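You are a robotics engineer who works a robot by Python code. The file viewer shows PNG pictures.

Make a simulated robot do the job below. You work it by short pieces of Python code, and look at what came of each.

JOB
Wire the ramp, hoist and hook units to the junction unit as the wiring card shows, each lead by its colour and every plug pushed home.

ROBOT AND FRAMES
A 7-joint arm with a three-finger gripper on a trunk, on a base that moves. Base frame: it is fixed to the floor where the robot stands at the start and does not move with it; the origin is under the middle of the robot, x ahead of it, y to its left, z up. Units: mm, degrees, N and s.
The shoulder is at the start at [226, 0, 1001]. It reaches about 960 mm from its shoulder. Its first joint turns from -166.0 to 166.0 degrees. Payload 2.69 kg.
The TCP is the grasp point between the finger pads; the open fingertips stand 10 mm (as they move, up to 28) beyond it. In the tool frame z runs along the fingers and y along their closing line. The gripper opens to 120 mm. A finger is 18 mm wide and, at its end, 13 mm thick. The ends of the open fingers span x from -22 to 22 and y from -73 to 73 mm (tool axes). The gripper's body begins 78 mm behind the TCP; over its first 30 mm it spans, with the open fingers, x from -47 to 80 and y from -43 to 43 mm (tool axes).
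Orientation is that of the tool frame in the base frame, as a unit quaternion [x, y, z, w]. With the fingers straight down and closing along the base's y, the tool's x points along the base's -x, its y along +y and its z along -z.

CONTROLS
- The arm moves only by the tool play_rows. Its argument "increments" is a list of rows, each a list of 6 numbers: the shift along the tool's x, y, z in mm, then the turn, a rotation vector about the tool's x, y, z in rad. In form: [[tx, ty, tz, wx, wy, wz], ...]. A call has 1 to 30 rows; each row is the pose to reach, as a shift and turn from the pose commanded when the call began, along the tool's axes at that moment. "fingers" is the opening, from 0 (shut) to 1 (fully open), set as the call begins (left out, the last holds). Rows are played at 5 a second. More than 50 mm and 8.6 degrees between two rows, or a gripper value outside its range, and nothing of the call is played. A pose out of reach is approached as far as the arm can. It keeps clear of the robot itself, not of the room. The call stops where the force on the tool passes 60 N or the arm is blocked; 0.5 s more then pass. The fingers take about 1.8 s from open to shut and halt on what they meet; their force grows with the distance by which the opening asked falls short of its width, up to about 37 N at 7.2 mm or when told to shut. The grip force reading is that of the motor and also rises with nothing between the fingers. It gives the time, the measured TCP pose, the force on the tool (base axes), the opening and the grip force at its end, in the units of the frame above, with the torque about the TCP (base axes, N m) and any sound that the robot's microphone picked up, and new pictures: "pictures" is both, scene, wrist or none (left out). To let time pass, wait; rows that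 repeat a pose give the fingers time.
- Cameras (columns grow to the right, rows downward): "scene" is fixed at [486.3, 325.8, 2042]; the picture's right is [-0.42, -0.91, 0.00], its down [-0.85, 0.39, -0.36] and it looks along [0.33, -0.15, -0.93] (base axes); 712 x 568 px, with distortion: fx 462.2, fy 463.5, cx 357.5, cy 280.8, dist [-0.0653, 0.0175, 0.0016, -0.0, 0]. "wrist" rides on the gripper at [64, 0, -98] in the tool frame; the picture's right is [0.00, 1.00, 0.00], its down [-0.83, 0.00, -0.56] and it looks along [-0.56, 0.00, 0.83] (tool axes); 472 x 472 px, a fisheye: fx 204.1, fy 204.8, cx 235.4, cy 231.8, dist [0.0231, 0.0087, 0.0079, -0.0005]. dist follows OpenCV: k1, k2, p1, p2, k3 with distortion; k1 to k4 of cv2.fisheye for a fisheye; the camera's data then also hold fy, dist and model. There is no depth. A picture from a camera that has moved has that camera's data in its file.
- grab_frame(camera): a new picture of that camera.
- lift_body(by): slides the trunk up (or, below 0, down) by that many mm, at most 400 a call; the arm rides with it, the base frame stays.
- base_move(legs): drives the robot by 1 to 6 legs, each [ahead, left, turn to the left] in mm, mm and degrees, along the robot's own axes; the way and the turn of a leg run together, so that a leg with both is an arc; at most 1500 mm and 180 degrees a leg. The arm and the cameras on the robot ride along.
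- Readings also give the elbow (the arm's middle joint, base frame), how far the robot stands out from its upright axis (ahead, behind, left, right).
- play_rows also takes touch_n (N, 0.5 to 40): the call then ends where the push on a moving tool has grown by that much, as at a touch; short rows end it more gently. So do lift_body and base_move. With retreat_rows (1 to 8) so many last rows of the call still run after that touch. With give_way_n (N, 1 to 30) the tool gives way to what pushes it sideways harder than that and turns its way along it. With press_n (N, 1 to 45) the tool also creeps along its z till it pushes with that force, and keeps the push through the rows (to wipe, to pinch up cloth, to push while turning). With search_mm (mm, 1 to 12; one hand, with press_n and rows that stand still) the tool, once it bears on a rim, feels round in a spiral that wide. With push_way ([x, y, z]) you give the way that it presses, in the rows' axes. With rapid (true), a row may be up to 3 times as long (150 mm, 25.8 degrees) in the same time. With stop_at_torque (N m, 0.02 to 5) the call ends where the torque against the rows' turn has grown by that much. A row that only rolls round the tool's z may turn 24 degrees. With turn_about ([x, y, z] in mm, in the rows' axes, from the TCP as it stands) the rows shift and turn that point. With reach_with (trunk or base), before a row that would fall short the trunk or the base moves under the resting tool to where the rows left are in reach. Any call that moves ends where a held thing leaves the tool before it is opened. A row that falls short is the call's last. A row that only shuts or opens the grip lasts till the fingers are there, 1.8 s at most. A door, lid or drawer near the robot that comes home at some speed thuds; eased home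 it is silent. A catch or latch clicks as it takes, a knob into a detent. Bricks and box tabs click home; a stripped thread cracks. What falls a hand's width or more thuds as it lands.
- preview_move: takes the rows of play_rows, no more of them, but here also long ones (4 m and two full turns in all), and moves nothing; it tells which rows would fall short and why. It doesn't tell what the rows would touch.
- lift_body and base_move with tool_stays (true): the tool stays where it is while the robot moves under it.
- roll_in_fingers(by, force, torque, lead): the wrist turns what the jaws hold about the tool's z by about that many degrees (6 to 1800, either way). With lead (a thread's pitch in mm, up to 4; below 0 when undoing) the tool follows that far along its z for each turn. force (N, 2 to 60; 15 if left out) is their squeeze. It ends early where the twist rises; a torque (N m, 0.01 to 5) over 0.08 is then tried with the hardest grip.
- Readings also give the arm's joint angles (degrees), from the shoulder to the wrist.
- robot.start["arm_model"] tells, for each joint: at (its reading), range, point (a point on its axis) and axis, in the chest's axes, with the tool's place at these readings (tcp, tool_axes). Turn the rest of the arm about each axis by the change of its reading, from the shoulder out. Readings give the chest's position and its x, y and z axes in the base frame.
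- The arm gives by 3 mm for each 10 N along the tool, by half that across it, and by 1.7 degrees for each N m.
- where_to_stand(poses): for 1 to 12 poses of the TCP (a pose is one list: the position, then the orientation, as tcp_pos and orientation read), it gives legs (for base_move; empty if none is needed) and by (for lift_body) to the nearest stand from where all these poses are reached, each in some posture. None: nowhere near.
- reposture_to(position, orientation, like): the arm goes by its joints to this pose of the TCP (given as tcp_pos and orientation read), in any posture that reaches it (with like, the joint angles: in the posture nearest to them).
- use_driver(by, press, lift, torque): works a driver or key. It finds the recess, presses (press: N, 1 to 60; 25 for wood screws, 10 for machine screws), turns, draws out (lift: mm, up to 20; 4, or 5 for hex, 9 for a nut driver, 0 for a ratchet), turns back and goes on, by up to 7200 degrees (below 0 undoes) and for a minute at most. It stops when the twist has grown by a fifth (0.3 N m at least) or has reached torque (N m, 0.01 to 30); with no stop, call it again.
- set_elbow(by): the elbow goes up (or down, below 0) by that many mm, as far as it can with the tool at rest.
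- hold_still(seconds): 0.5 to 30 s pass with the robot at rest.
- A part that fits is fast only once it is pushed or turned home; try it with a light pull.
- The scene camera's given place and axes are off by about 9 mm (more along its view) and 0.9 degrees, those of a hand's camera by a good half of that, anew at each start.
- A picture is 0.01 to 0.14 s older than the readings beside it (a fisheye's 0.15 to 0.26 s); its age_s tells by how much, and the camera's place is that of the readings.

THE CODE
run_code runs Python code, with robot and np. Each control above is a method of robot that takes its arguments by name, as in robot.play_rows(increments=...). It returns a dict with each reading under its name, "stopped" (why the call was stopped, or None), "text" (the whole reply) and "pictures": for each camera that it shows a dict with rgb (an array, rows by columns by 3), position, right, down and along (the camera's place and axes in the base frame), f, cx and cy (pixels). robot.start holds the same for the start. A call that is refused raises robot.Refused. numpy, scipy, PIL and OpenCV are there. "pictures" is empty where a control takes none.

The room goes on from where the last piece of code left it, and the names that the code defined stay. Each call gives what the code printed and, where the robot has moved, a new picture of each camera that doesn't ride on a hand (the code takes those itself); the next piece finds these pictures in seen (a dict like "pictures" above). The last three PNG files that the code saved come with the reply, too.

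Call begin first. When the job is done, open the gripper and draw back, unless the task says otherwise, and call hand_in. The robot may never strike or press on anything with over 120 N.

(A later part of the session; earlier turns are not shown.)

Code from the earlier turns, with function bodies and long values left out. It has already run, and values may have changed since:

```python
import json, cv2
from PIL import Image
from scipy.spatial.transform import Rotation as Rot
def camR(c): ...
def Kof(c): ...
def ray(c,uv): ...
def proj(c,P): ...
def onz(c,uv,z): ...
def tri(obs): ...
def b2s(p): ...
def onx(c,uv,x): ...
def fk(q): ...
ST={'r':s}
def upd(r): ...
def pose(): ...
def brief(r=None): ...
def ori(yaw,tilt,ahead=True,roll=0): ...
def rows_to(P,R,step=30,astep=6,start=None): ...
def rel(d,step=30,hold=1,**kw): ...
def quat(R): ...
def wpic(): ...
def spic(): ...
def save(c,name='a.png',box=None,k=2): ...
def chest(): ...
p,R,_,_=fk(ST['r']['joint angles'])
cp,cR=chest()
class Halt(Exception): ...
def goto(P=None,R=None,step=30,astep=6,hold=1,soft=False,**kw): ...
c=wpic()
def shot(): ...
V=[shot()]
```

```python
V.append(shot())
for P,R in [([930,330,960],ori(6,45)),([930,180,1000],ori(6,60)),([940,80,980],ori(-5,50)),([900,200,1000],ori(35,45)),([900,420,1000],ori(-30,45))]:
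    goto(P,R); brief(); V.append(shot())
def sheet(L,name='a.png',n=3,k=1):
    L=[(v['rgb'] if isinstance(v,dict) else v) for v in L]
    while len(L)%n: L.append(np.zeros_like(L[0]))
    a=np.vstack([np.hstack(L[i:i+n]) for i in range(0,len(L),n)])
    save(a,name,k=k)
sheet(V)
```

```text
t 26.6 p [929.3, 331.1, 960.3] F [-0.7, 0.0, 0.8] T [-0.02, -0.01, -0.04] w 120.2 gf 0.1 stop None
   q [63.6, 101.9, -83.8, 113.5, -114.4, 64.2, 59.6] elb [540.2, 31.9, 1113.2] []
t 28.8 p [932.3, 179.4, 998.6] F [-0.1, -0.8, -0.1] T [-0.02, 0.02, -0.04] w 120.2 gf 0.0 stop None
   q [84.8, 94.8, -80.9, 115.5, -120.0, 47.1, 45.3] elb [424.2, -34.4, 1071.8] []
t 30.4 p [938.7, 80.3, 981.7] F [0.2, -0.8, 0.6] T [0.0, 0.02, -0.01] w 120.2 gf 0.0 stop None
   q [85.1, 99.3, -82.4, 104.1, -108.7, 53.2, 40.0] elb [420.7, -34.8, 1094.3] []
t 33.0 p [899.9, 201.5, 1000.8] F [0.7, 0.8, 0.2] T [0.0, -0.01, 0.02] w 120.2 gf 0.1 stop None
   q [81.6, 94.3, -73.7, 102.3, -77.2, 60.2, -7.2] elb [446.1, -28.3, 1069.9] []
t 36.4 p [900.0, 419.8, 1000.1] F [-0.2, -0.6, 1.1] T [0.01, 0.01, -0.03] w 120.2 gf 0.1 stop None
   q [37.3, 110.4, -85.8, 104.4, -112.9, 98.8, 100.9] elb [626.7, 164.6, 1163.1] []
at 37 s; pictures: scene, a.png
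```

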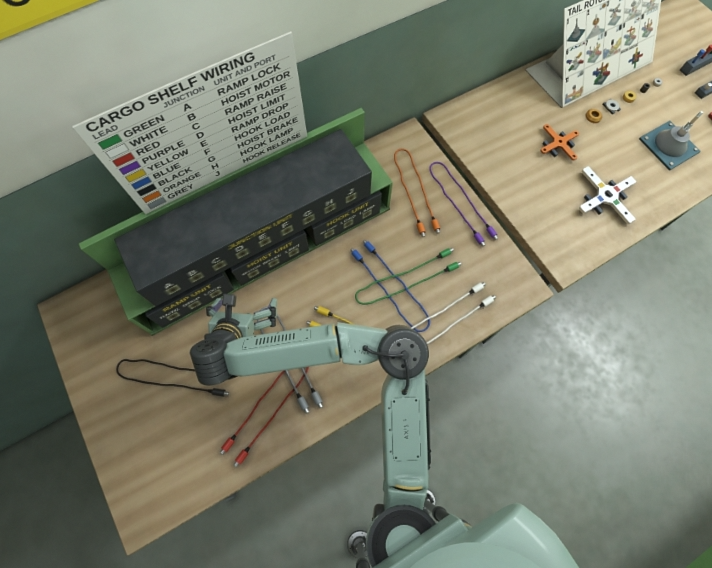

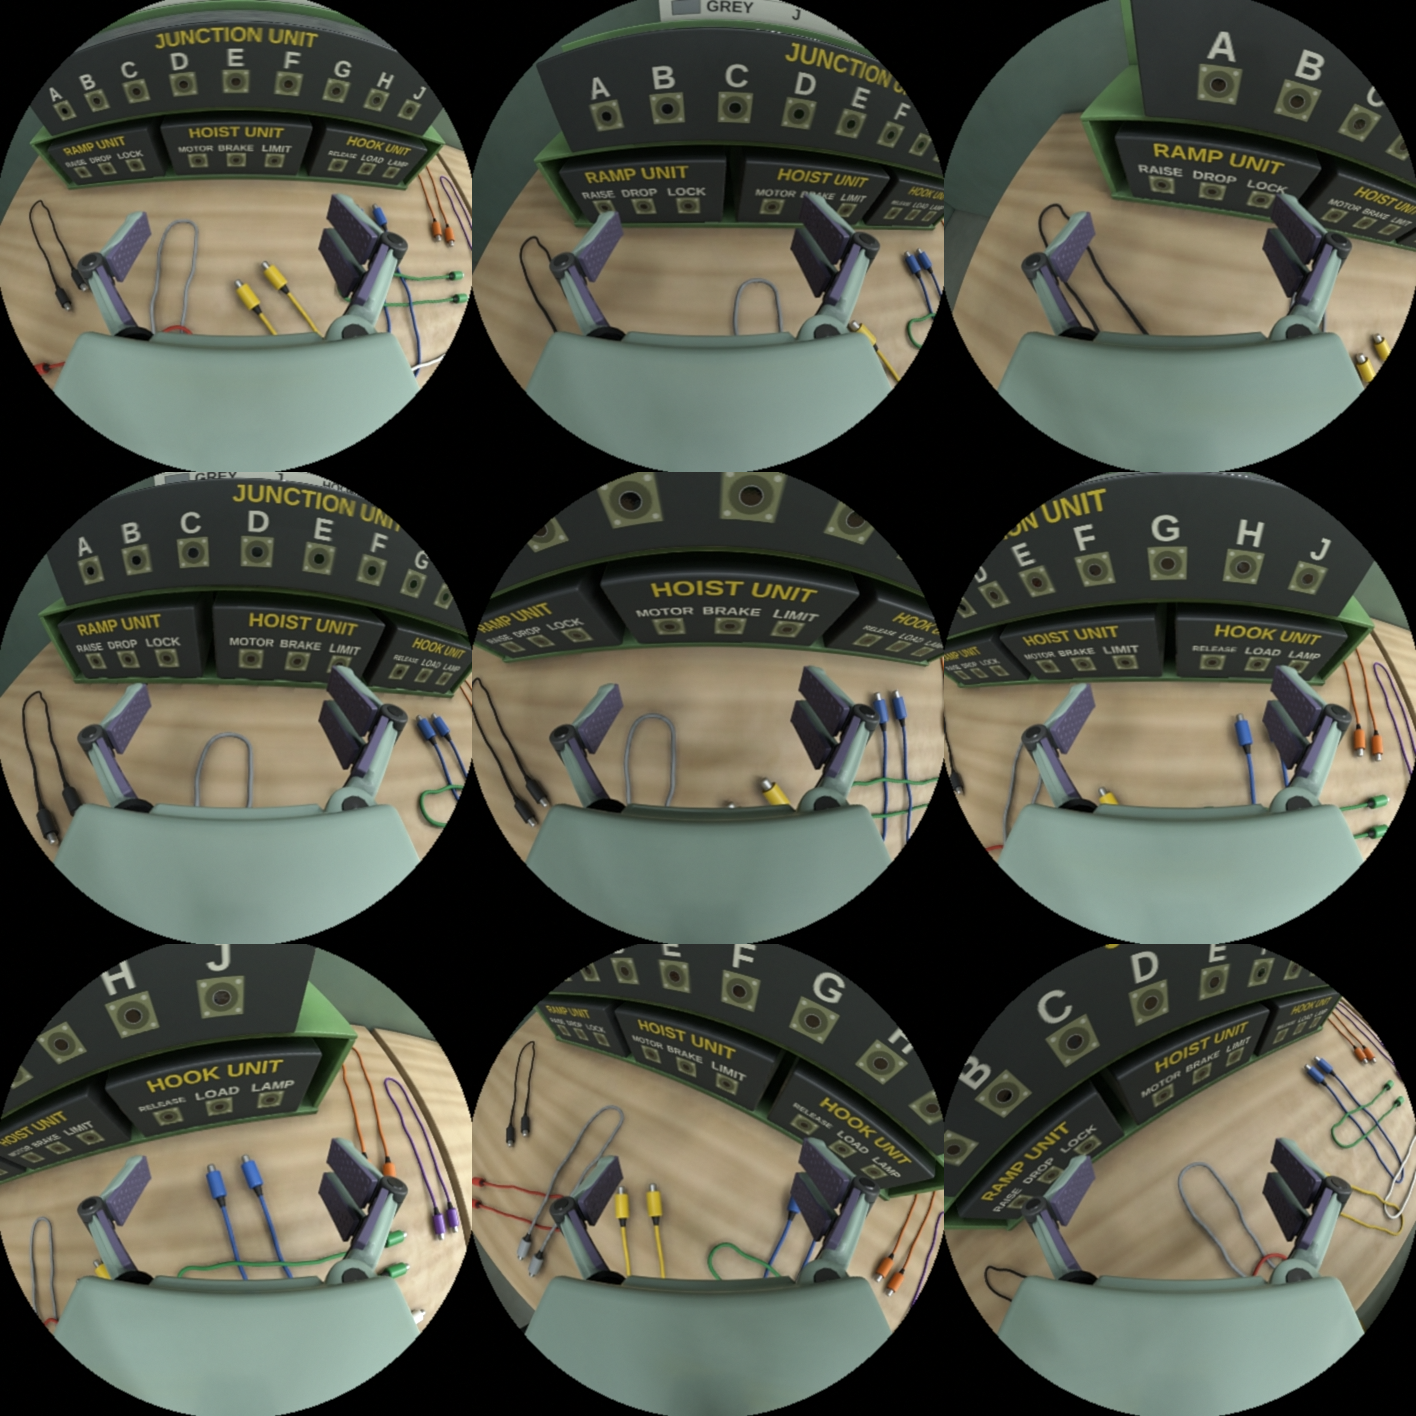

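```python
def sp(i,x,y): return (V[i],(x-472*(i%3),y-472*(i//3)))
O={'A':[sp(0,65,110),sp(1,606,116),sp(2,1219,85),sp(3,91,570)],
'E':[sp(0,236,81),sp(1,851,123),sp(3,319,558),sp(5,1036,582),sp(4,748,496)],
'J':[sp(0,409,110),sp(5,1308,579),sp(6,221,997)],
'RAISE':[sp(0,83,172),sp(2,1162,185),sp(3,96,660)],
'LOCK':[sp(0,136,165),sp(1,688,206),sp(3,167,658),sp(4,575,635)],
'MOTOR':[sp(0,198,160),sp(1,772,207),sp(3,251,659),sp(4,669,627),sp(8,1162,1095)],
'LIMIT':[sp(0,274,160),sp(4,787,629),sp(5,1126,662),sp(7,729,1083)],
'RELEASE':[sp(0,338,165),sp(5,1213,662),sp(6,168,1116)],
'LAMP':[sp(0,391,172),sp(6,270,1099),sp(7,875,1172)]}
PP={}
for k,o in O.items():
    P,e=tri(o); PP[k]=P; print(k,P,e)
for v in V:
    print(v['R'].T@(v['position']-v['p']), Rot.from_matrix(v['R'].T@camR(v)).as_rotvec()*57.3)
```

```text
A [ 999.33  559.34 1028.65] [array([-0.5, -1. ]), array([0.7, 0.2]), array([0. , 0.1]), array([-0.2,  1.1])]
E [1019.88  320.25 1031.01] [array([-1.2, -0.4]), array([-0.5,  2.1]), array([0.1, 1.7]), array([-0.7, -0.8]), array([ 3.4, -4.3])]
J [1044.13   80.62 1031.43] [array([0.2, 0.6]), array([-1. ,  0.5]), array([ 0.2, -1.9])]
RAISE [994.09 608.53 899.07] [array([-0.4, -0.9]), array([ 0.6, -0.7]), array([-0. ,  1.8])]
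LOCK [1000.88  485.73  904.25] [array([-1.3, -0.4]), array([1. , 0.8]), array([-0.2,  0.8]), array([ 0.8, -1.4])]
MOTOR [1011.88  378.3   904.72] [array([-0.8,  0.2]), array([0.2, 1. ]), array([-0.1,  0.9]), array([-0.2, -1.9]), array([ 0.7, -1. ])]
LIMIT [1028.5   258.34  900.41] [array([0.3, 0.7]), array([ 0.1, -1.4]), array([ 0.2, -0.2]), array([-0.8,  0.2])]
RELEASE [1036.98  148.59  903.88] [array([0.1, 0.3]), array([-0.3,  0.3]), array([ 0. , -0.8])]
LAMP [1048.99   30.    905.09] [array([0.3, 0.4]), array([-0., -1.]), array([-0.6, -0.1])]
[ 63.88  -0.08 -99.78] [-26.4  -26.55  86.83]
[ 62.97  -0.52 -99.85] [-26.5  -26.57  86.77]
[ 63.9   -2.23 -99.64] [-26.69 -26.22  86.91]
[ 64.52  -1.36 -99.06] [-26.73 -26.42  86.86]
[ 63.28  -0.53 -97.99] [-26.41 -26.4   86.81]
[  63.73   -0.34 -101.53] [-26.53 -26.24  86.79]
[ 64.39  -1.4  -98.75] [-26.33 -26.29  86.78]
[ 63.13  -0.33 -98.45] [-26.44 -26.4   86.69]
[ 64.51  -0.02 -98.26] [-26.56 -26.36  87.02]
at 37 s; pictures: none, as the robot has not moved
```

```python
YAW=5.6
def UV(yaw=None):
    a=np.radians(YAW if yaw is None else yaw); return np.array([np.cos(a),np.sin(a),0]),np.array([-np.sin(a),np.cos(a),0])
U,L=UV(); KZ=np.array([0,0,1.])
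def rect(c,P,ex,ey,w,h,res=0.2):
    xs=(np.arange(int(round(w/res)))+.5)*res-w/2; ys=(np.arange(int(round(h/res)))+.5)*res-h/2
    X,Y=np.meshgrid(xs,ys); Q=np.array(P)+X[...,None]*ex+Y[...,None]*ey
    uv=proj(c,Q.reshape(-1,3)).reshape(X.shape+(2,)).astype(np.float32)
    return cv2.remap(c['rgb'],uv[...,0],uv[...,1],cv2.INTER_CUBIC)
for k,P in PP.items(): print(k,round(P@U,1),round(P@L,1),P[2].round(1))
sheet([rect(V[i],PP['E'],-L,-KZ,50,50,.2) for i in (0,1,3,4,5,7)]+[rect(V[i],PP['LIMIT'],-L,-KZ,50,50,.2) for i in (0,4,5,6,7,8)],'a.png',n=6)
Pc=(PP['E']+PP['LIMIT'])/2; Pc+=L*((PP['E']-Pc)@L)
Image.fromarray(rect(V[0],Pc,-L,-KZ,800,340,.55)).save('b.png')
```

```text
A 1049.1 459.1 1028.6
E 1046.3 219.2 1031.0
J 1047.0 -21.7 1031.4
RAISE 1048.7 508.6 899.1
LOCK 1043.5 385.7 904.2
MOTOR 1044.0 277.8 904.7
LIMIT 1048.8 156.7 900.4
RELEASE 1046.5 46.7 903.9
LAMP 1046.9 -72.5 905.1
at 37 s; pictures: a.png, b.png
```

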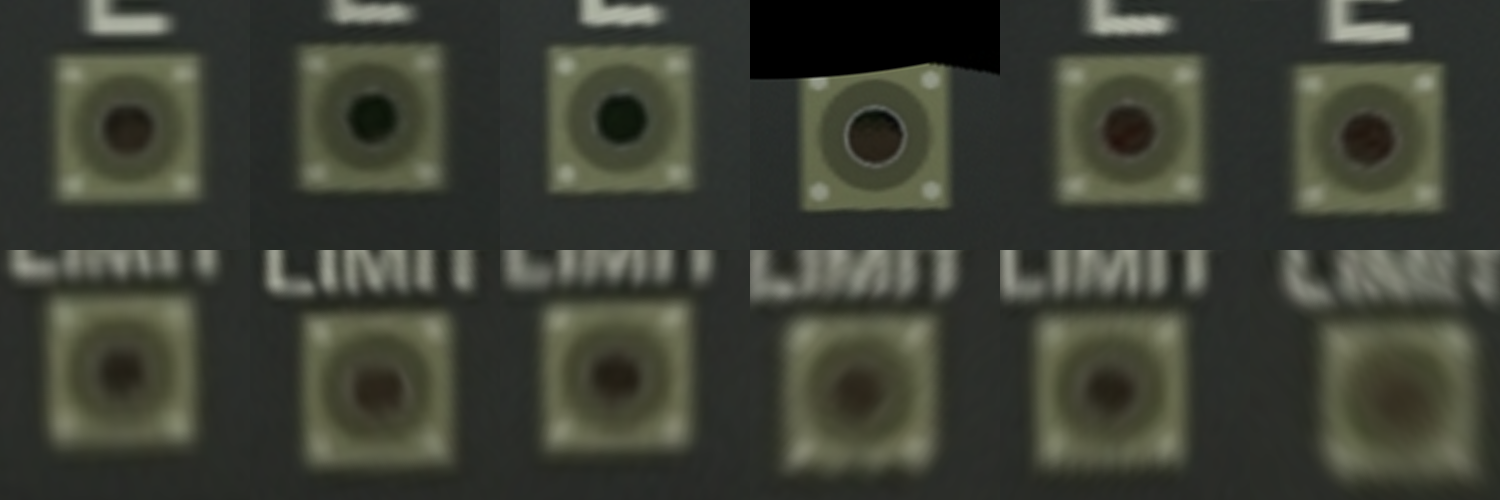

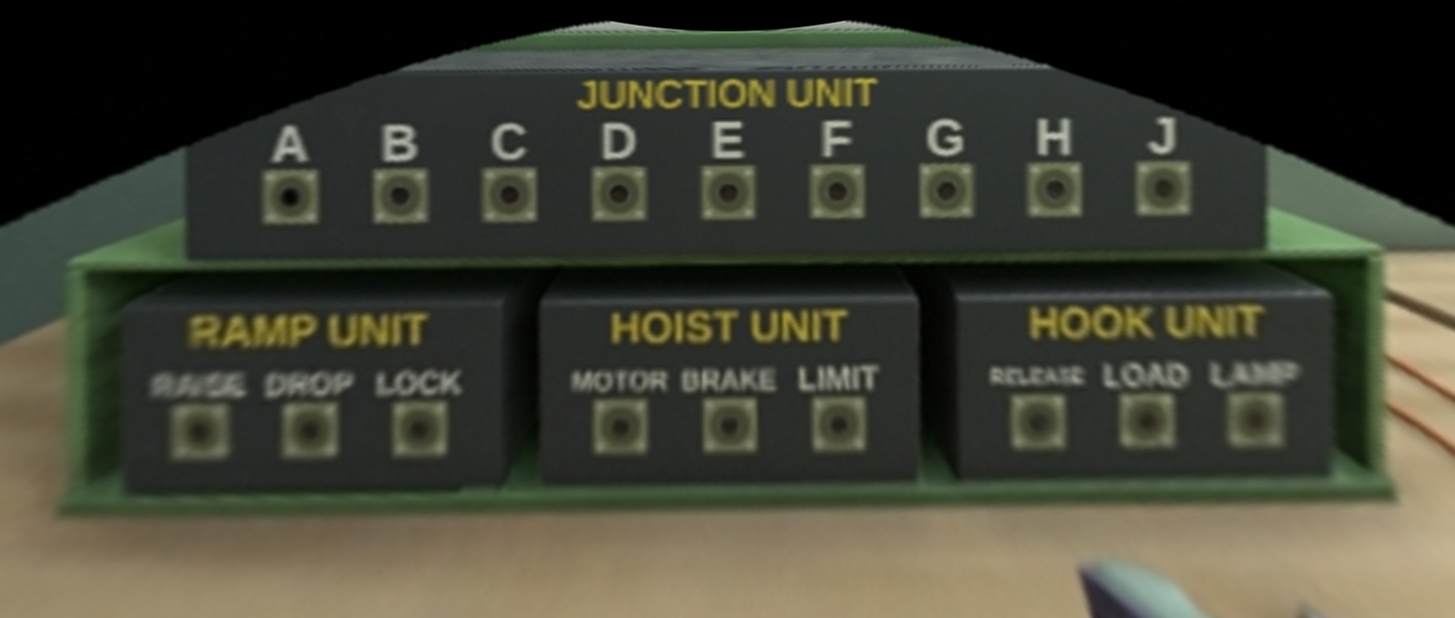

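```python
from scipy.optimize import least_squares
UP=list('ABCDEFGHJ'); LO=['RAISE','DROP','LOCK','MOTOR','BRAKE','LIMIT','RELEASE','LOAD','LAMP']
def mkports(u0,l0,zu,zl,yaw,du=0,gap=230,pitch=60):
    U,L=UV(yaw); D={}
    for i,k in enumerate(UP): D[k]=U*u0+L*(l0-(i-4)*pitch)+KZ*zu
    for i,k in enumerate(LO): D[k]=U*(u0+du)+L*(l0-(i//3-1)*gap-(i%3-1)*pitch)+KZ*zl
    return D
PORT=mkports(1047,218.5,1030,903,YAW)
res=.25
xs=(np.arange(136)+.5)*res-17; X,Y=np.meshgrid(xs,xs); rr=np.hypot(X,Y)
TM=np.full(X.shape,45.,np.float32); TM[(abs(X)<15)&(abs(Y)<15)]=108; TM[rr<11]=75; TM[rr<5.4]=30
TM[np.hypot(abs(X)-11.2,abs(Y)-11.2)<1.8]=150
TM=cv2.GaussianBlur(TM,(0,0),3)
def findport(c,P,sr=8):
    uv=proj(c,P)
    if np.hypot(uv[0]-235,uv[1]-232)>225 or uv[1]>320: return None
    g=rect(c,P,-L,-KZ,34+2*sr,34+2*sr,res)[...,1].astype(np.float32)
    m=cv2.matchTemplate(g,TM,cv2.TM_CCOEFF_NORMED); _,sc,_,(x,y)=cv2.minMaxLoc(m)
    if not(0<x<m.shape[1]-1 and 0<y<m.shape[0]-1): return None
    dx=.5*(m[y,x-1]-m[y,x+1])/(m[y,x-1]-2*m[y,x]+m[y,x+1]); dy=.5*(m[y-1,x]-m[y+1,x])/(m[y-1,x]-2*m[y,x]+m[y+1,x])
    ox=(x+dx)*res-sr; oy=(y+dy)*res-sr
    Q=P-L*ox-KZ*oy
    return proj(c,Q),sc,Q
OBS=[]
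for i,v in enumerate(V):
    for k,P in PORT.items():
        f=findport(v,P,10)
        if f and f[1]>.8: OBS.append((i,k,f[0]))
print(len(OBS),np.bincount([o[0] for o in OBS]))
def fixcam(c,m,d=None):
    R=camR(c); p=c['position']+R@m[:3]; R=R@Rot.from_rotvec(np.radians(m[3:6])).as_matrix()
    if d is not None: p=p+d[:3]; R=Rot.from_rotvec(np.radians(d[3:6])).as_matrix()@R
    o=dict(c); o.update(position=p,right=R[:,0],down=R[:,1],along=R[:,2]); return o
def bundle(V,OBS,free,sp_=1.0,sa=.15):
    n=len(V)
    def resid(x):
        D=mkports(*x[6:13]); out=[]
        cs=[fixcam(v,x[:6],x[13+6*i:19+6*i] if free else None) for i,v in enumerate(V)]
        for i,k,uv in OBS: out+=list((proj(cs[i],D[k])-uv)/.25)
        out+=list(x[:3]/5)+list(x[3:6]/.6)
        if free: out+=list((x[13:].reshape(-1,6)/np.array([sp_]*3+[sa]*3)).ravel())
        return np.array(out)
    x0=np.r_[np.zeros(6),1047,218.5,1030,903,YAW,0,230,np.zeros(6*n if free else 0)]
    r=least_squares(resid,x0,loss='soft_l1'); 
    sd=np.sqrt(np.diag(np.linalg.inv(r.jac.T@r.jac)))
    print('rms px',np.sqrt(np.mean(r.fun[:2*len(OBS)]**2))*.25); print(r.x[:13]); print(sd[:13])
    if free: print(r.x[13:].reshape(-1,6))
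    return r.x
x1=bundle(V,OBS,False); x2=bundle(V,OBS,True)
```

```text
111 [18 12  9 15 10 14  9 14 10]
rms px 0.2918731803479103
[   1.22    0.83   -7.81    0.18   -0.49    0.11 1044.73  212.46 1037.23  909.15    5.93    0.39  230.32]
[0.19 0.2  0.26 0.04 0.02 0.02 0.16 0.45 0.3  0.31 0.02 0.15 0.11]
rms px 0.09790156394538597
[   1.33    0.94   -6.92    0.12   -0.5     0.14 1044.39  213.75 1036.28  908.46    5.85    0.22  229.97]
[1.3  1.26 2.06 0.18 0.08 0.14 1.25 2.78 2.17 2.17 0.14 0.43 0.15]
[[-0.35  0.07  0.13 -0.04 -0.02 -0.03]
 [-0.19  0.04  0.07  0.01 -0.03 -0.02]
 [ 0.39 -0.54 -0.33 -0.05 -0.02  0.04]
 [-0.23 -0.23 -0.16  0.05 -0.04 -0.03]
 [ 0.04 -0.05  0.9   0.07  0.07 -0.02]
 [ 0.67  0.03 -1.03  0.08 -0.    0.03]
 [-0.23  0.03 -0.07  0.04 -0.    0.05]
 [-0.1   0.73 -0.15 -0.01 -0.01 -0.05]
 [ 0.12 -0.01  0.64 -0.05  0.1   0.05]]
at 37 s; pictures: none, as the robot has not moved
```

```python
def rollz(R,a): return R@Rot.from_rotvec([0,0,np.radians(a)]).as_matrix()
for P,R in [([900,330,1010],rollz(ori(6,55),-45)),([900,330,1020],rollz(ori(6,55),-90)),([900,330,1020],rollz(ori(6,50),-135)),([920,330,990],ori(6,45,False)),([950,250,960],ori(6,30,False)),([930,400,1040],ori(6,45,False))]:
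    goto(P,R); brief(); V.append(shot())
sheet(V[9:])
```

```text
t 40.2 p [899.9, 331.6, 1011.0] F [0.0, 0.3, 0.7] T [0.0, 0.02, 0.01] w 120.2 gf 0.2 stop None
   q [70.5, 106.6, -80.1, 123.1, -120.4, 60.8, 23.4] elb [499.6, 15.4, 1138.0] []
t 42.6 p [899.4, 328.0, 1018.7] F [-0.1, 0.2, -0.6] T [-0.01, -0.04, 0.0] w 120.2 gf 0.0 stop None
   q [70.9, 108.0, -80.2, 122.6, -119.1, 59.7, -21.9] elb [494.7, 15.1, 1153.0] []
t 45.0 p [902.7, 330.0, 1021.1] F [-0.6, -1.1, -0.1] T [-0.02, -0.02, 0.01] w 120.2 gf 0.1 stop None
   q [69.2, 108.0, -78.5, 119.0, -111.6, 62.4, -72.8] elb [502.5, 22.8, 1153.7] []
t 47.8 p [919.4, 330.3, 989.0] F [-0.1, 0.6, -0.3] T [0.0, -0.02, -0.02] w 120.2 gf 0.0 stop None
   q [65.6, 108.5, -82.8, 114.0, -107.9, 61.8, -120.0] elb [522.5, 33.7, 1149.7] []
t 49.7 p [947.9, 250.1, 959.2] F [-0.2, -0.5, 0.6] T [-0.01, -0.01, 0.01] w 120.2 gf 0.1 stop None
   q [64.3, 106.4, -85.4, 96.5, -90.6, 67.7, -143.4] elb [529.7, 34.8, 1138.4] []
t 52.0 p [933.1, 398.9, 1042.1] F [-0.7, -0.1, 0.6] T [-0.04, 0.02, 0.03] w 120.2 gf 0.1 stop None
   q [53.7, 108.0, -77.0, 106.6, -106.8, 72.5, -119.7] elb [573.8, 83.9, 1151.7] []
at 52 s; pictures: scene, a.png
```

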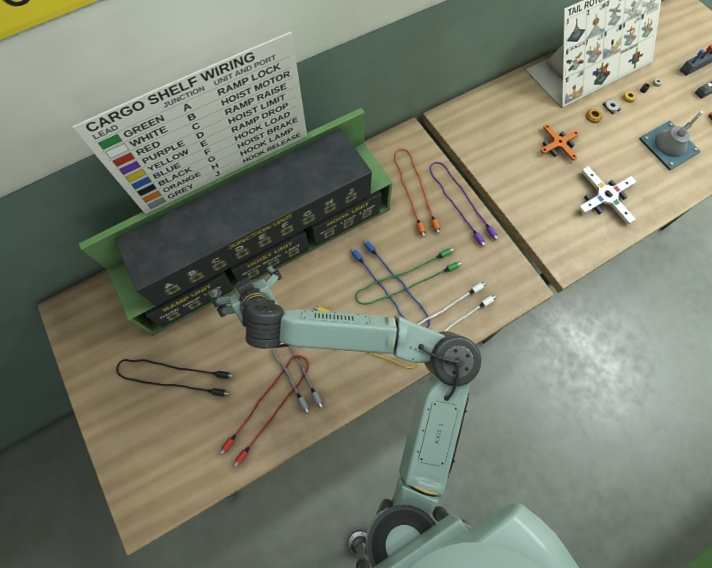

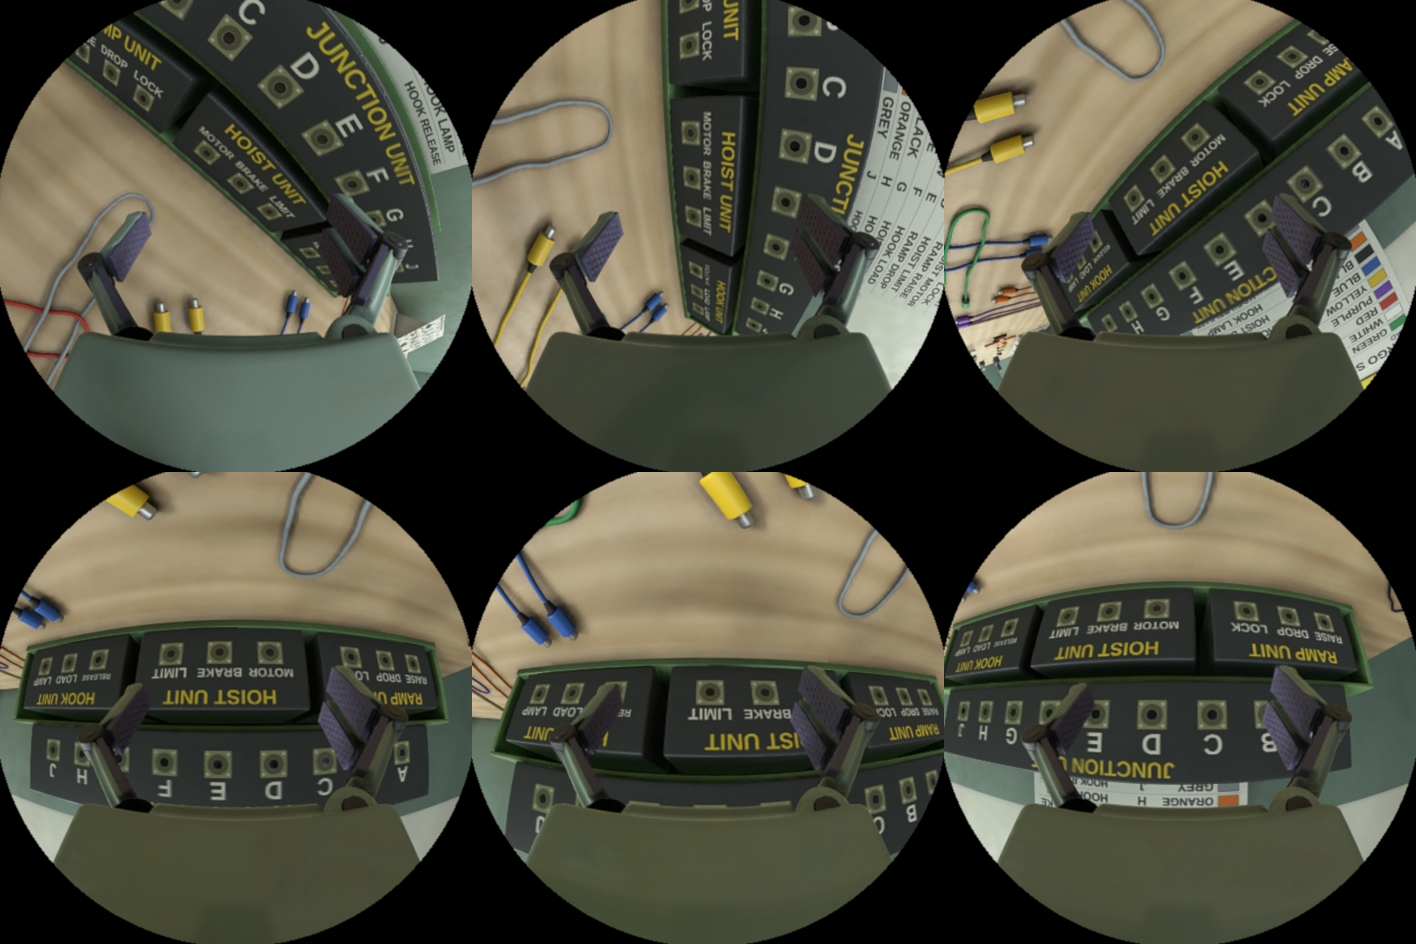

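```python
YAW=x2[10]; U,L=UV(); PORT=mkports(*x2[6:13])
OBS=[]
for i,v in enumerate(V):
    cv_=fixcam(v,x2[:6])
    for k,P in PORT.items():
        f=findport(cv_,P,10)
        if f and f[1]>.85: OBS.append((i,k,f[0]))
print(len(OBS),np.bincount([o[0] for o in OBS]))
x1=bundle(V,OBS,False); x2=bundle(V,OBS,True,.6,.06)
MOUNT=x2[:6].copy(); YAW=x2[10]; U,L=UV(); PORT=mkports(*x2[6:13])
cs=[fixcam(v,MOUNT) for v in V]
mp=np.array([v['R'].T@(v['position']-v['p']) for v in cs]); print(mp.mean(0),mp.std(0))
mr=Rot.from_matrix([v['R'].T@camR(v) for v in cs]); CR=mr.mean().as_matrix(); CP=mp.mean(0); print(np.degrees((mr.mean().inv()*mr).as_rotvec().std(0)))
def shot():
    r=upd(robot.hold_still(seconds=0.5))
    c=fixcam(wpic(),MOUNT); c['p'],c['R']=pose()
    c['R2']=camR(c)@CR.T; c['p2']=c['position']-c['R2']@CP
    return c
goto([880,330,1030],rollz(ori(6,40),-90)); 
goto([860,260,960],ori(44,35),fingers=0.35); brief()
c=shot(); save(c,'a.png',k=2.5); W=[c]
```

```text
180 [18 12  9 15  8 14  9 14  9 10 13 12 15  8 14]
rms px 0.389546298730507
[   0.7     0.22   -7.8     0.08   -0.45    0.15 1045.07  213.4  1037.2   909.      5.9     0.26  230.32]
[0.11 0.16 0.16 0.04 0.02 0.02 0.15 0.38 0.11 0.13 0.02 0.13 0.1 ]
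rms px 0.07743686646941149
[   0.72   -0.06   -7.36    0.04   -0.47    0.21 1044.85  215.53 1036.92  908.84    5.78    0.14  229.96]
[0.22 0.47 0.84 0.04 0.03 0.03 0.71 0.62 0.62 0.63 0.03 0.13 0.11]
[[-0.16  0.12  0.26 -0.03 -0.01 -0.01]
 [ 0.22  0.08  0.08  0.01 -0.01  0.  ]
 [ 0.9  -0.5  -0.27 -0.01 -0.01  0.03]
 [ 0.18 -0.14 -0.14  0.03 -0.   -0.01]
 [-0.08 -0.1   0.47  0.09  0.   -0.02]
 [ 0.56  0.23 -0.94  0.04  0.01  0.01]
 [-0.6   0.32  0.08  0.01  0.01  0.03]
 [ 0.14  0.48  0.02  0.03  0.   -0.05]
 [-0.15  0.63  0.69 -0.02  0.02  0.02]
 [ 0.07 -0.45 -0.82 -0.04 -0.01 -0.01]
 [ 0.32 -0.92  0.03 -0.08 -0.02  0.01]
 [-0.18  0.25  1.09 -0.   -0.03  0.03]
 [-0.01 -0.2  -0.23 -0.01  0.01  0.01]
 [-0.31  0.28 -0.17 -0.03  0.01  0.  ]
 [-1.01 -0.35 -0.05  0.05  0.01 -0.04]]
[  68.18    0.08 -105.16] [0.65 0.78 0.92]
[0.08 0.09 0.09]
t 58.8 p [859.7, 258.9, 958.9] F [0.3, 0.3, 0.2] T [-0.02, 0.0, 0.01] w 41.5 gf 0.0 stop None
   q [72.1, 78.9, -62.8, 107.6, -89.6, 84.2, -4.6] elb [493.2, -3.6, 979.4] []
at 59 s; pictures: scene, a.png
```

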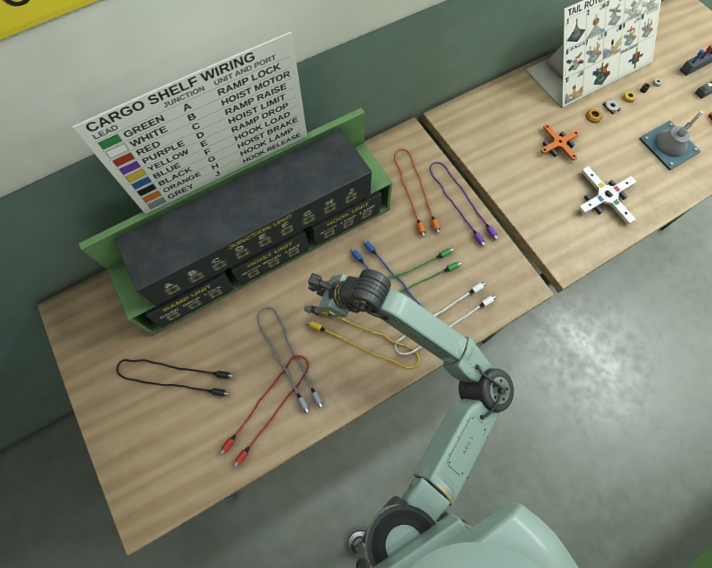

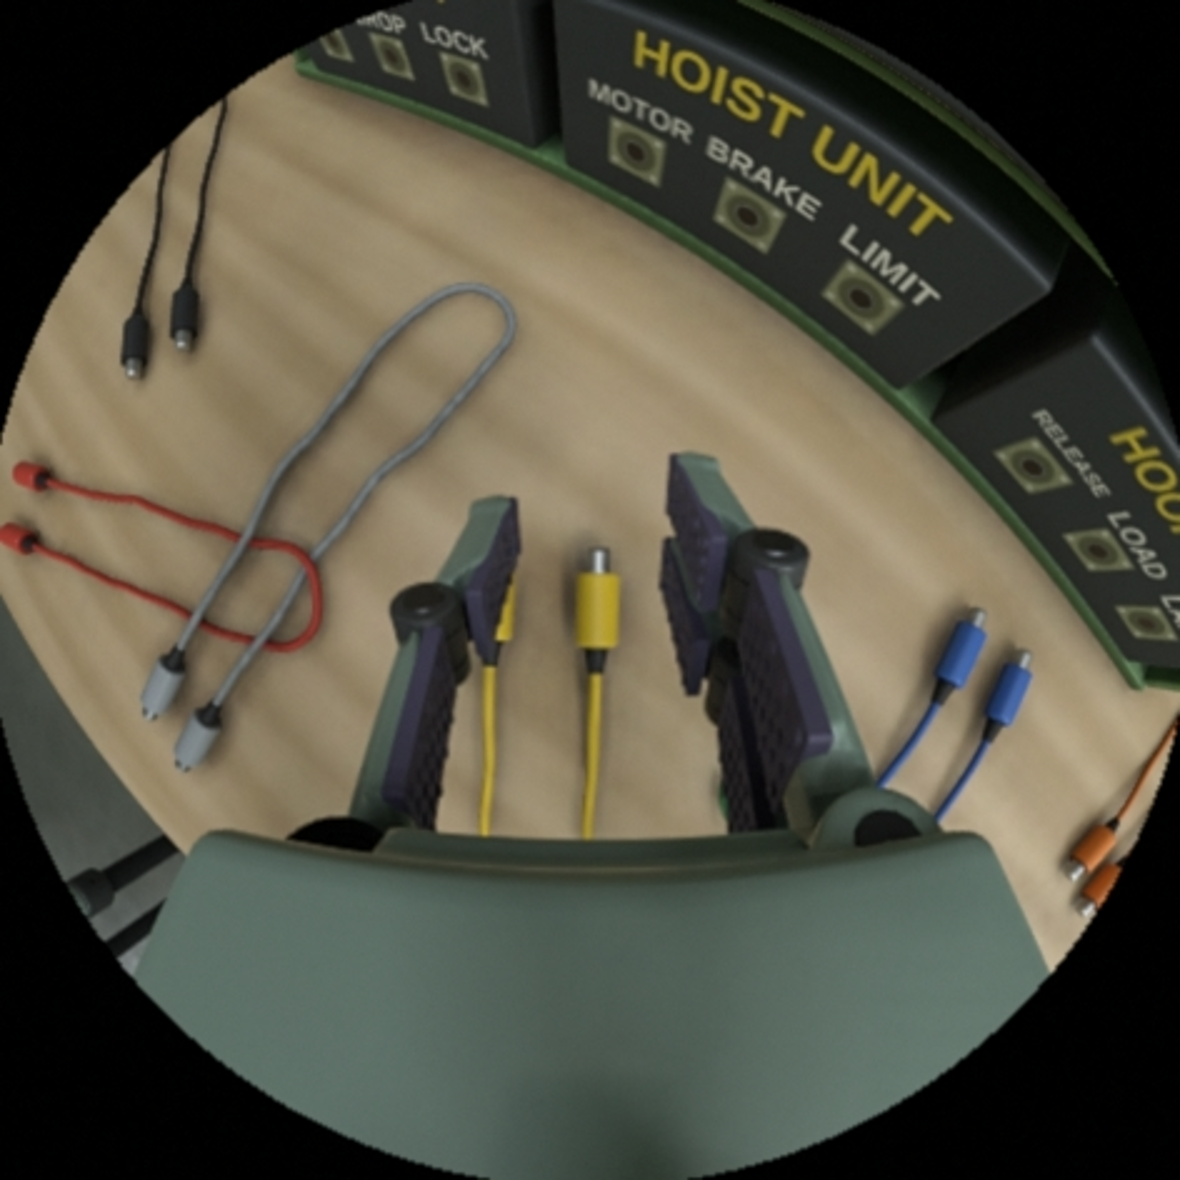

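```python
r=upd(robot.set_elbow(by=120)); brief()
goto([850,250,915],ori(44,35),fingers=1); brief(); W.append(shot())
goto([830,290,925],ori(-46,0)); brief(); W.append(shot())
goto([870,250,925],ori(-46,45)); brief(); W.append(shot())
sheet(W[1:],k=1)
P0=np.array([862,256,871.])
a=np.radians(44); f=np.array([np.cos(a),np.sin(a),0]); l=np.array([-f[1],f[0],0])
sheet([rect(v,P0,f,-l,90,60,.125) for v in W],'b.png',n=2)
```

```text
t 60.6 p [858.6, 260.1, 960.3] F [-0.2, -0.4, -0.5] T [0.04, -0.01, 0.04] w 41.5 gf 0.0 stop None
   q [78.5, 97.1, -77.4, 107.7, -74.7, 65.0, -7.2] elb [460.5, -21.6, 1086.6] []
t 61.7 p [852.0, 248.6, 914.0] F [0.3, 0.1, 0.1] T [0.02, -0.04, 0.02] w 109.8 gf 0.0 stop None
   q [81.5, 93.5, -81.5, 111.1, -78.9, 61.7, -8.4] elb [445.4, -29.8, 1059.6] []
t 65.9 p [830.1, 289.0, 924.4] F [-0.6, -0.4, -0.7] T [0.0, 0.01, 0.0] w 119.7 gf 0.1 stop None
   q [59.2, 110.8, -89.4, 97.7, -69.5, 88.1, 90.3] elb [550.2, 59.1, 1162.0] []
t 68.4 p [869.3, 249.6, 925.7] F [0.2, -0.7, -1.1] T [-0.03, -0.05, -0.01] w 119.7 gf 0.1 stop None
   q [56.5, 112.3, -95.0, 115.8, -113.7, 92.7, 112.7] elb [562.4, 74.5, 1167.1] []
at 69 s; pictures: scene, a.png, b.png
```

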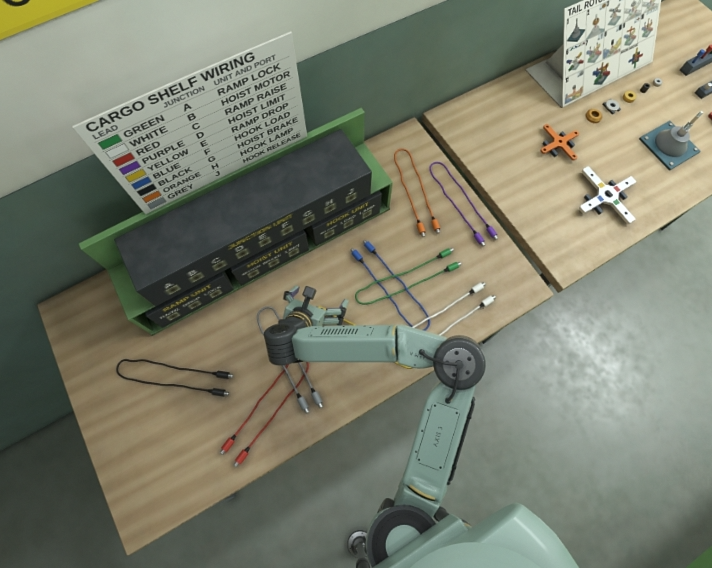

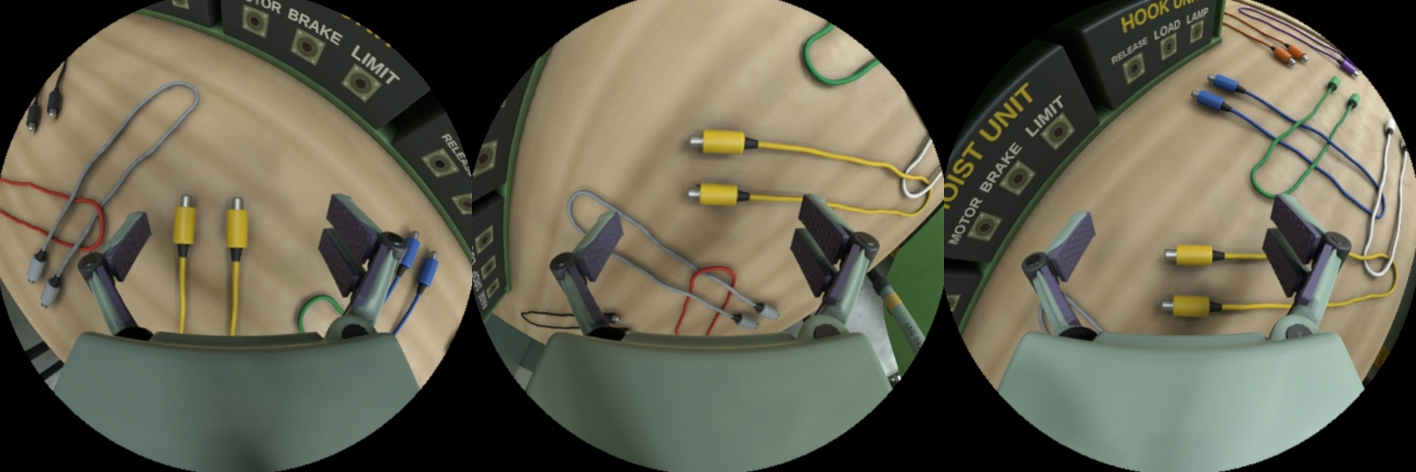

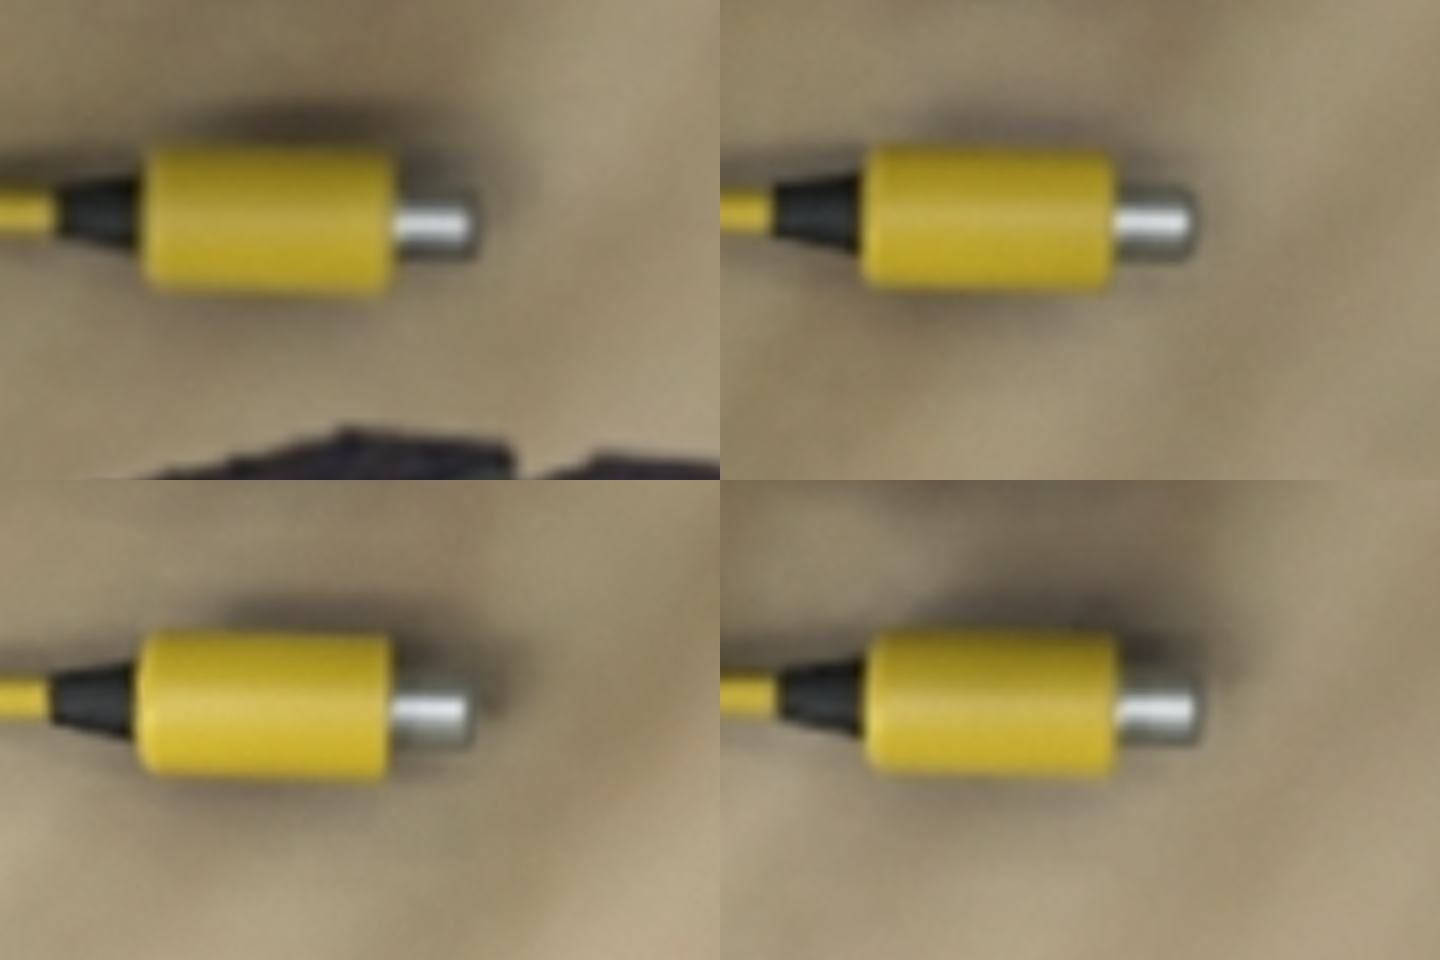

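```python
goto([800,280,1050],ori(6,20,True)); brief()
q=ST['r']['joint angles']
r=upd(robot.reposture_to(position=[800,280,1050],orientation=quat(ori(6,15,False)),like=[q[0],q[1],q[2],q[3],q[4]+180,-q[5],q[6]])); brief()
goto([930,260,930],ori(6,0,False),fingers=18/120); brief()
r=rel([0,0,-25]); brief()
c=shot(); save(c,'a.png',k=2.5)
```

```text
t 71.4 p [799.0, 280.9, 1049.8] F [-0.7, 0.3, 0.2] T [0.0, -0.01, 0.01] w 119.7 gf 0.0 stop None
   q [71.0, 107.6, -64.5, 110.7, -78.1, 92.4, 45.3] elb [493.4, 17.1, 1155.5] []
t 77.0 p [799.7, 280.8, 1050.1] F [-0.7, 0.0, -0.1] T [0.02, 0.0, 0.01] w 119.7 gf 0.0 stop None
   q [68.9, 109.2, -66.2, 106.4, 105.3, -95.0, 43.6] elb [504.0, 27.9, 1165.9] []
t 78.8 p [929.5, 260.6, 927.9] F [0.5, -0.6, -0.2] T [0.01, -0.01, 0.03] w 17.9 gf 0.0 stop None
   q [46.8, 100.7, -84.4, 70.9, 98.4, -99.1, 25.3] elb [608.7, 106.4, 1103.2] []
t 79.5 p [930.4, 261.8, 903.8] F [-1.3, 0.6, 0.5] T [-0.02, -0.02, 0.02] w 17.9 gf 0.0 stop None
   q [47.4, 99.2, -86.2, 72.7, 97.6, -96.5, 26.0] elb [609.5, 106.0, 1096.5] []
at 80 s; pictures: scene, a.png
```

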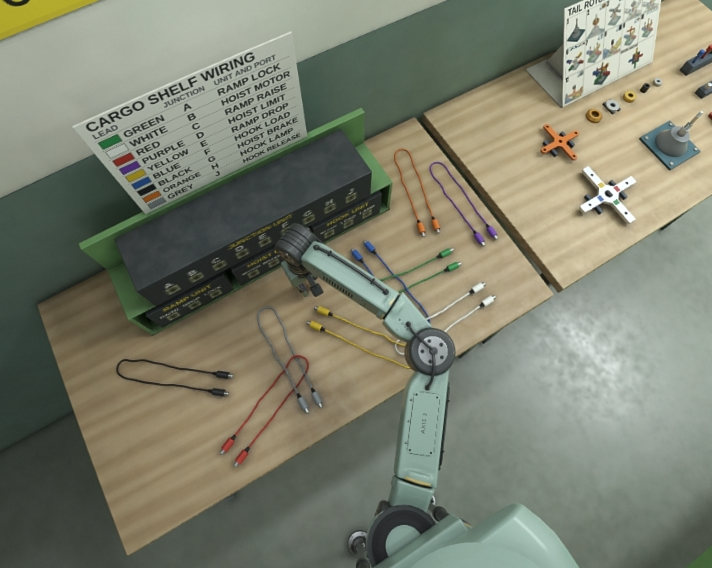

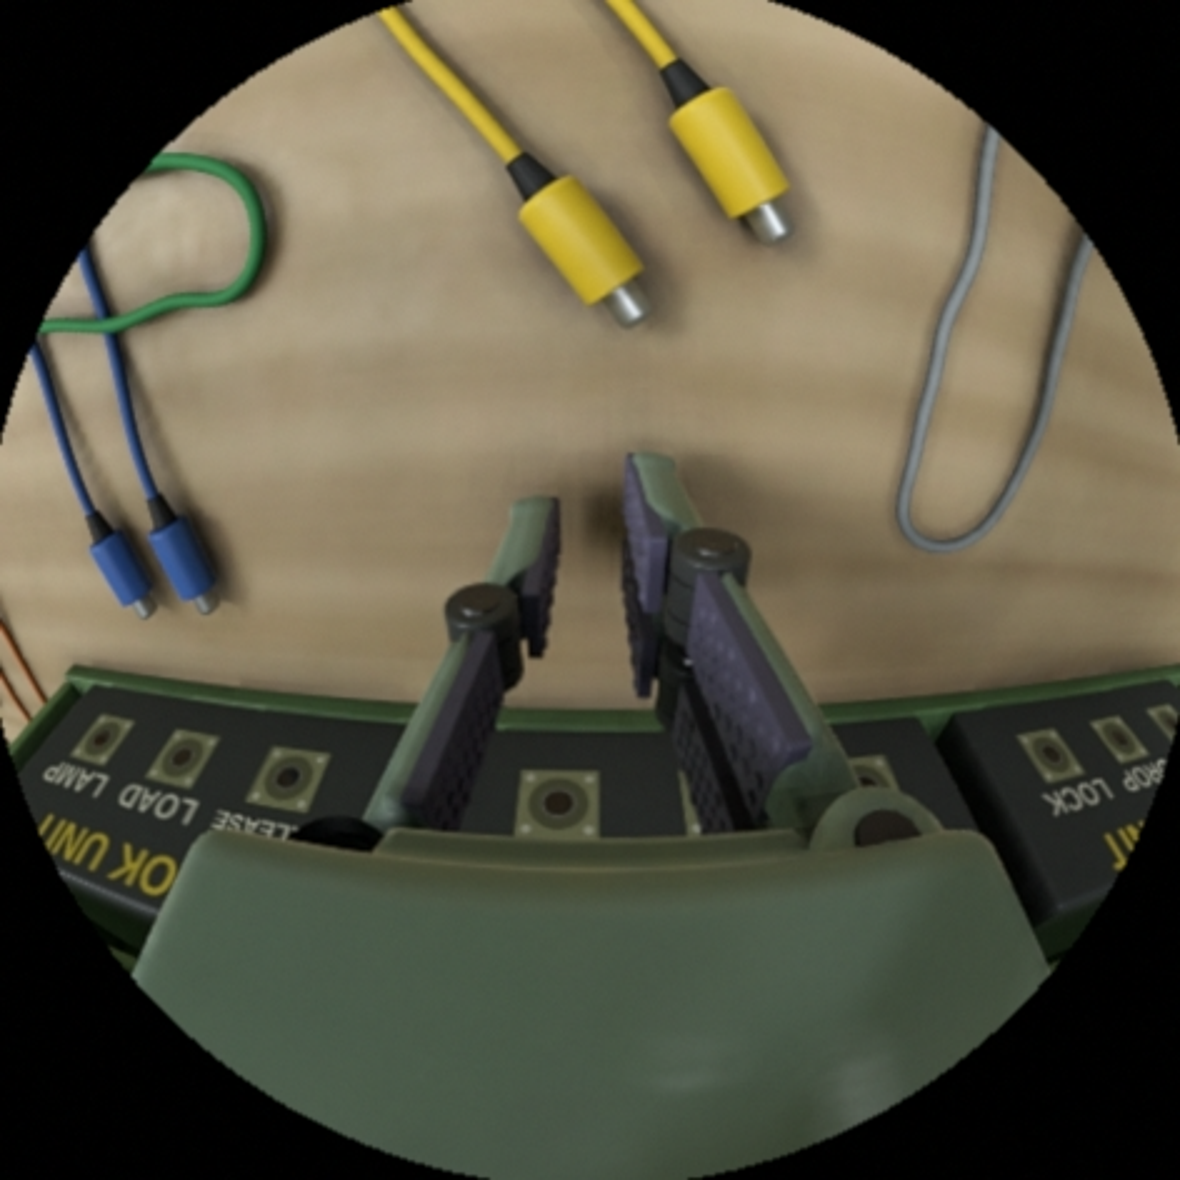

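```python
r=rel([0,0,-25],step=1,hold=0,touch_n=3,soft=True); print(r['text'])
c=shot(); brief(); print(c['p2'])
rel([0,0,20]); goto(None,ori(6,15,False)); rel([0,0,-8])
r=rel([0,0,-20],step=1,hold=0,touch_n=3,soft=True); brief()
c2=shot(); brief(); print(c2['p2'])
rel([0,0,30])
sheet([c['rgb'][140:340,136:336],c2['rgb'][140:340,136:336]],n=2,k=3.5)
```

```text
time: 84.4
tcp_pos: [930.5, 260.2, 887.5]
orientation: [-0.055, 0.998, -0.002, -0.001]
ft_force: [0.1, -0.2, 0.7]
wrist_torque: [0.0, 0.01, -0.03]
grip_width: 17.9
grasp_force: 0.0
joint angles: [47.7, 97.7, -86.7, 73.2, 96.4, -95.6, 26.1]
elbow: [609.4, 99.0, 1084.8]
joints allow a turn about the tool's z of: [150.0, -190.0]
trunk travel left (down, up): [-612.0, 1.0]
robot x, y, heading: [97.1, 281.9, 6.3]
stands out: [877.0, 306.0, 306.0, 306.0]
chest position: [219.4, 297.4, 1034.0]
chest axes: [[0.994, 0.1091, 0.0], [-0.1091, 0.994, 0.0], [0.0, 0.0, 1.0]]
stopped in row 20: the force on the tool changed by as much as was asked; the commanded pose now lies on the row's line, as far along as the tool got
t 84.9 p [930.3, 259.6, 887.4] F [-0.5, 0.0, -0.1] T [0.0, 0.02, 0.0] w 17.9 gf 0.0 stop None
   q [47.9, 97.7, -86.6, 73.4, 96.4, -95.6, 26.1] elb [610.3, 95.7, 1084.4] []
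[929.36 260.42 887.42]
t 89.5 p [930.2, 259.8, 892.4] F [0.1, 0.3, 0.2] T [-0.03, 0.02, 0.01] w 17.9 gf 0.1 stop stopped in row 9: the force on the tool changed by as much as was asked; the commanded pose now lies on the row's line, as far along as the tool got
   q [57.3, 96.4, -84.0, 89.9, 88.1, -83.4, 33.7] elb [570.1, 56.2, 1078.6] []
t 90.0 p [930.3, 259.8, 892.4] F [0.2, 0.1, 0.4] T [0.02, 0.04, 0.0] w 17.9 gf 0.0 stop None
   q [57.4, 96.4, -84.0, 89.9, 88.1, -83.3, 33.7] elb [570.1, 56.2, 1078.6] []
[929.29 260.87 892.2 ]
at 91 s; pictures: scene, a.png
```

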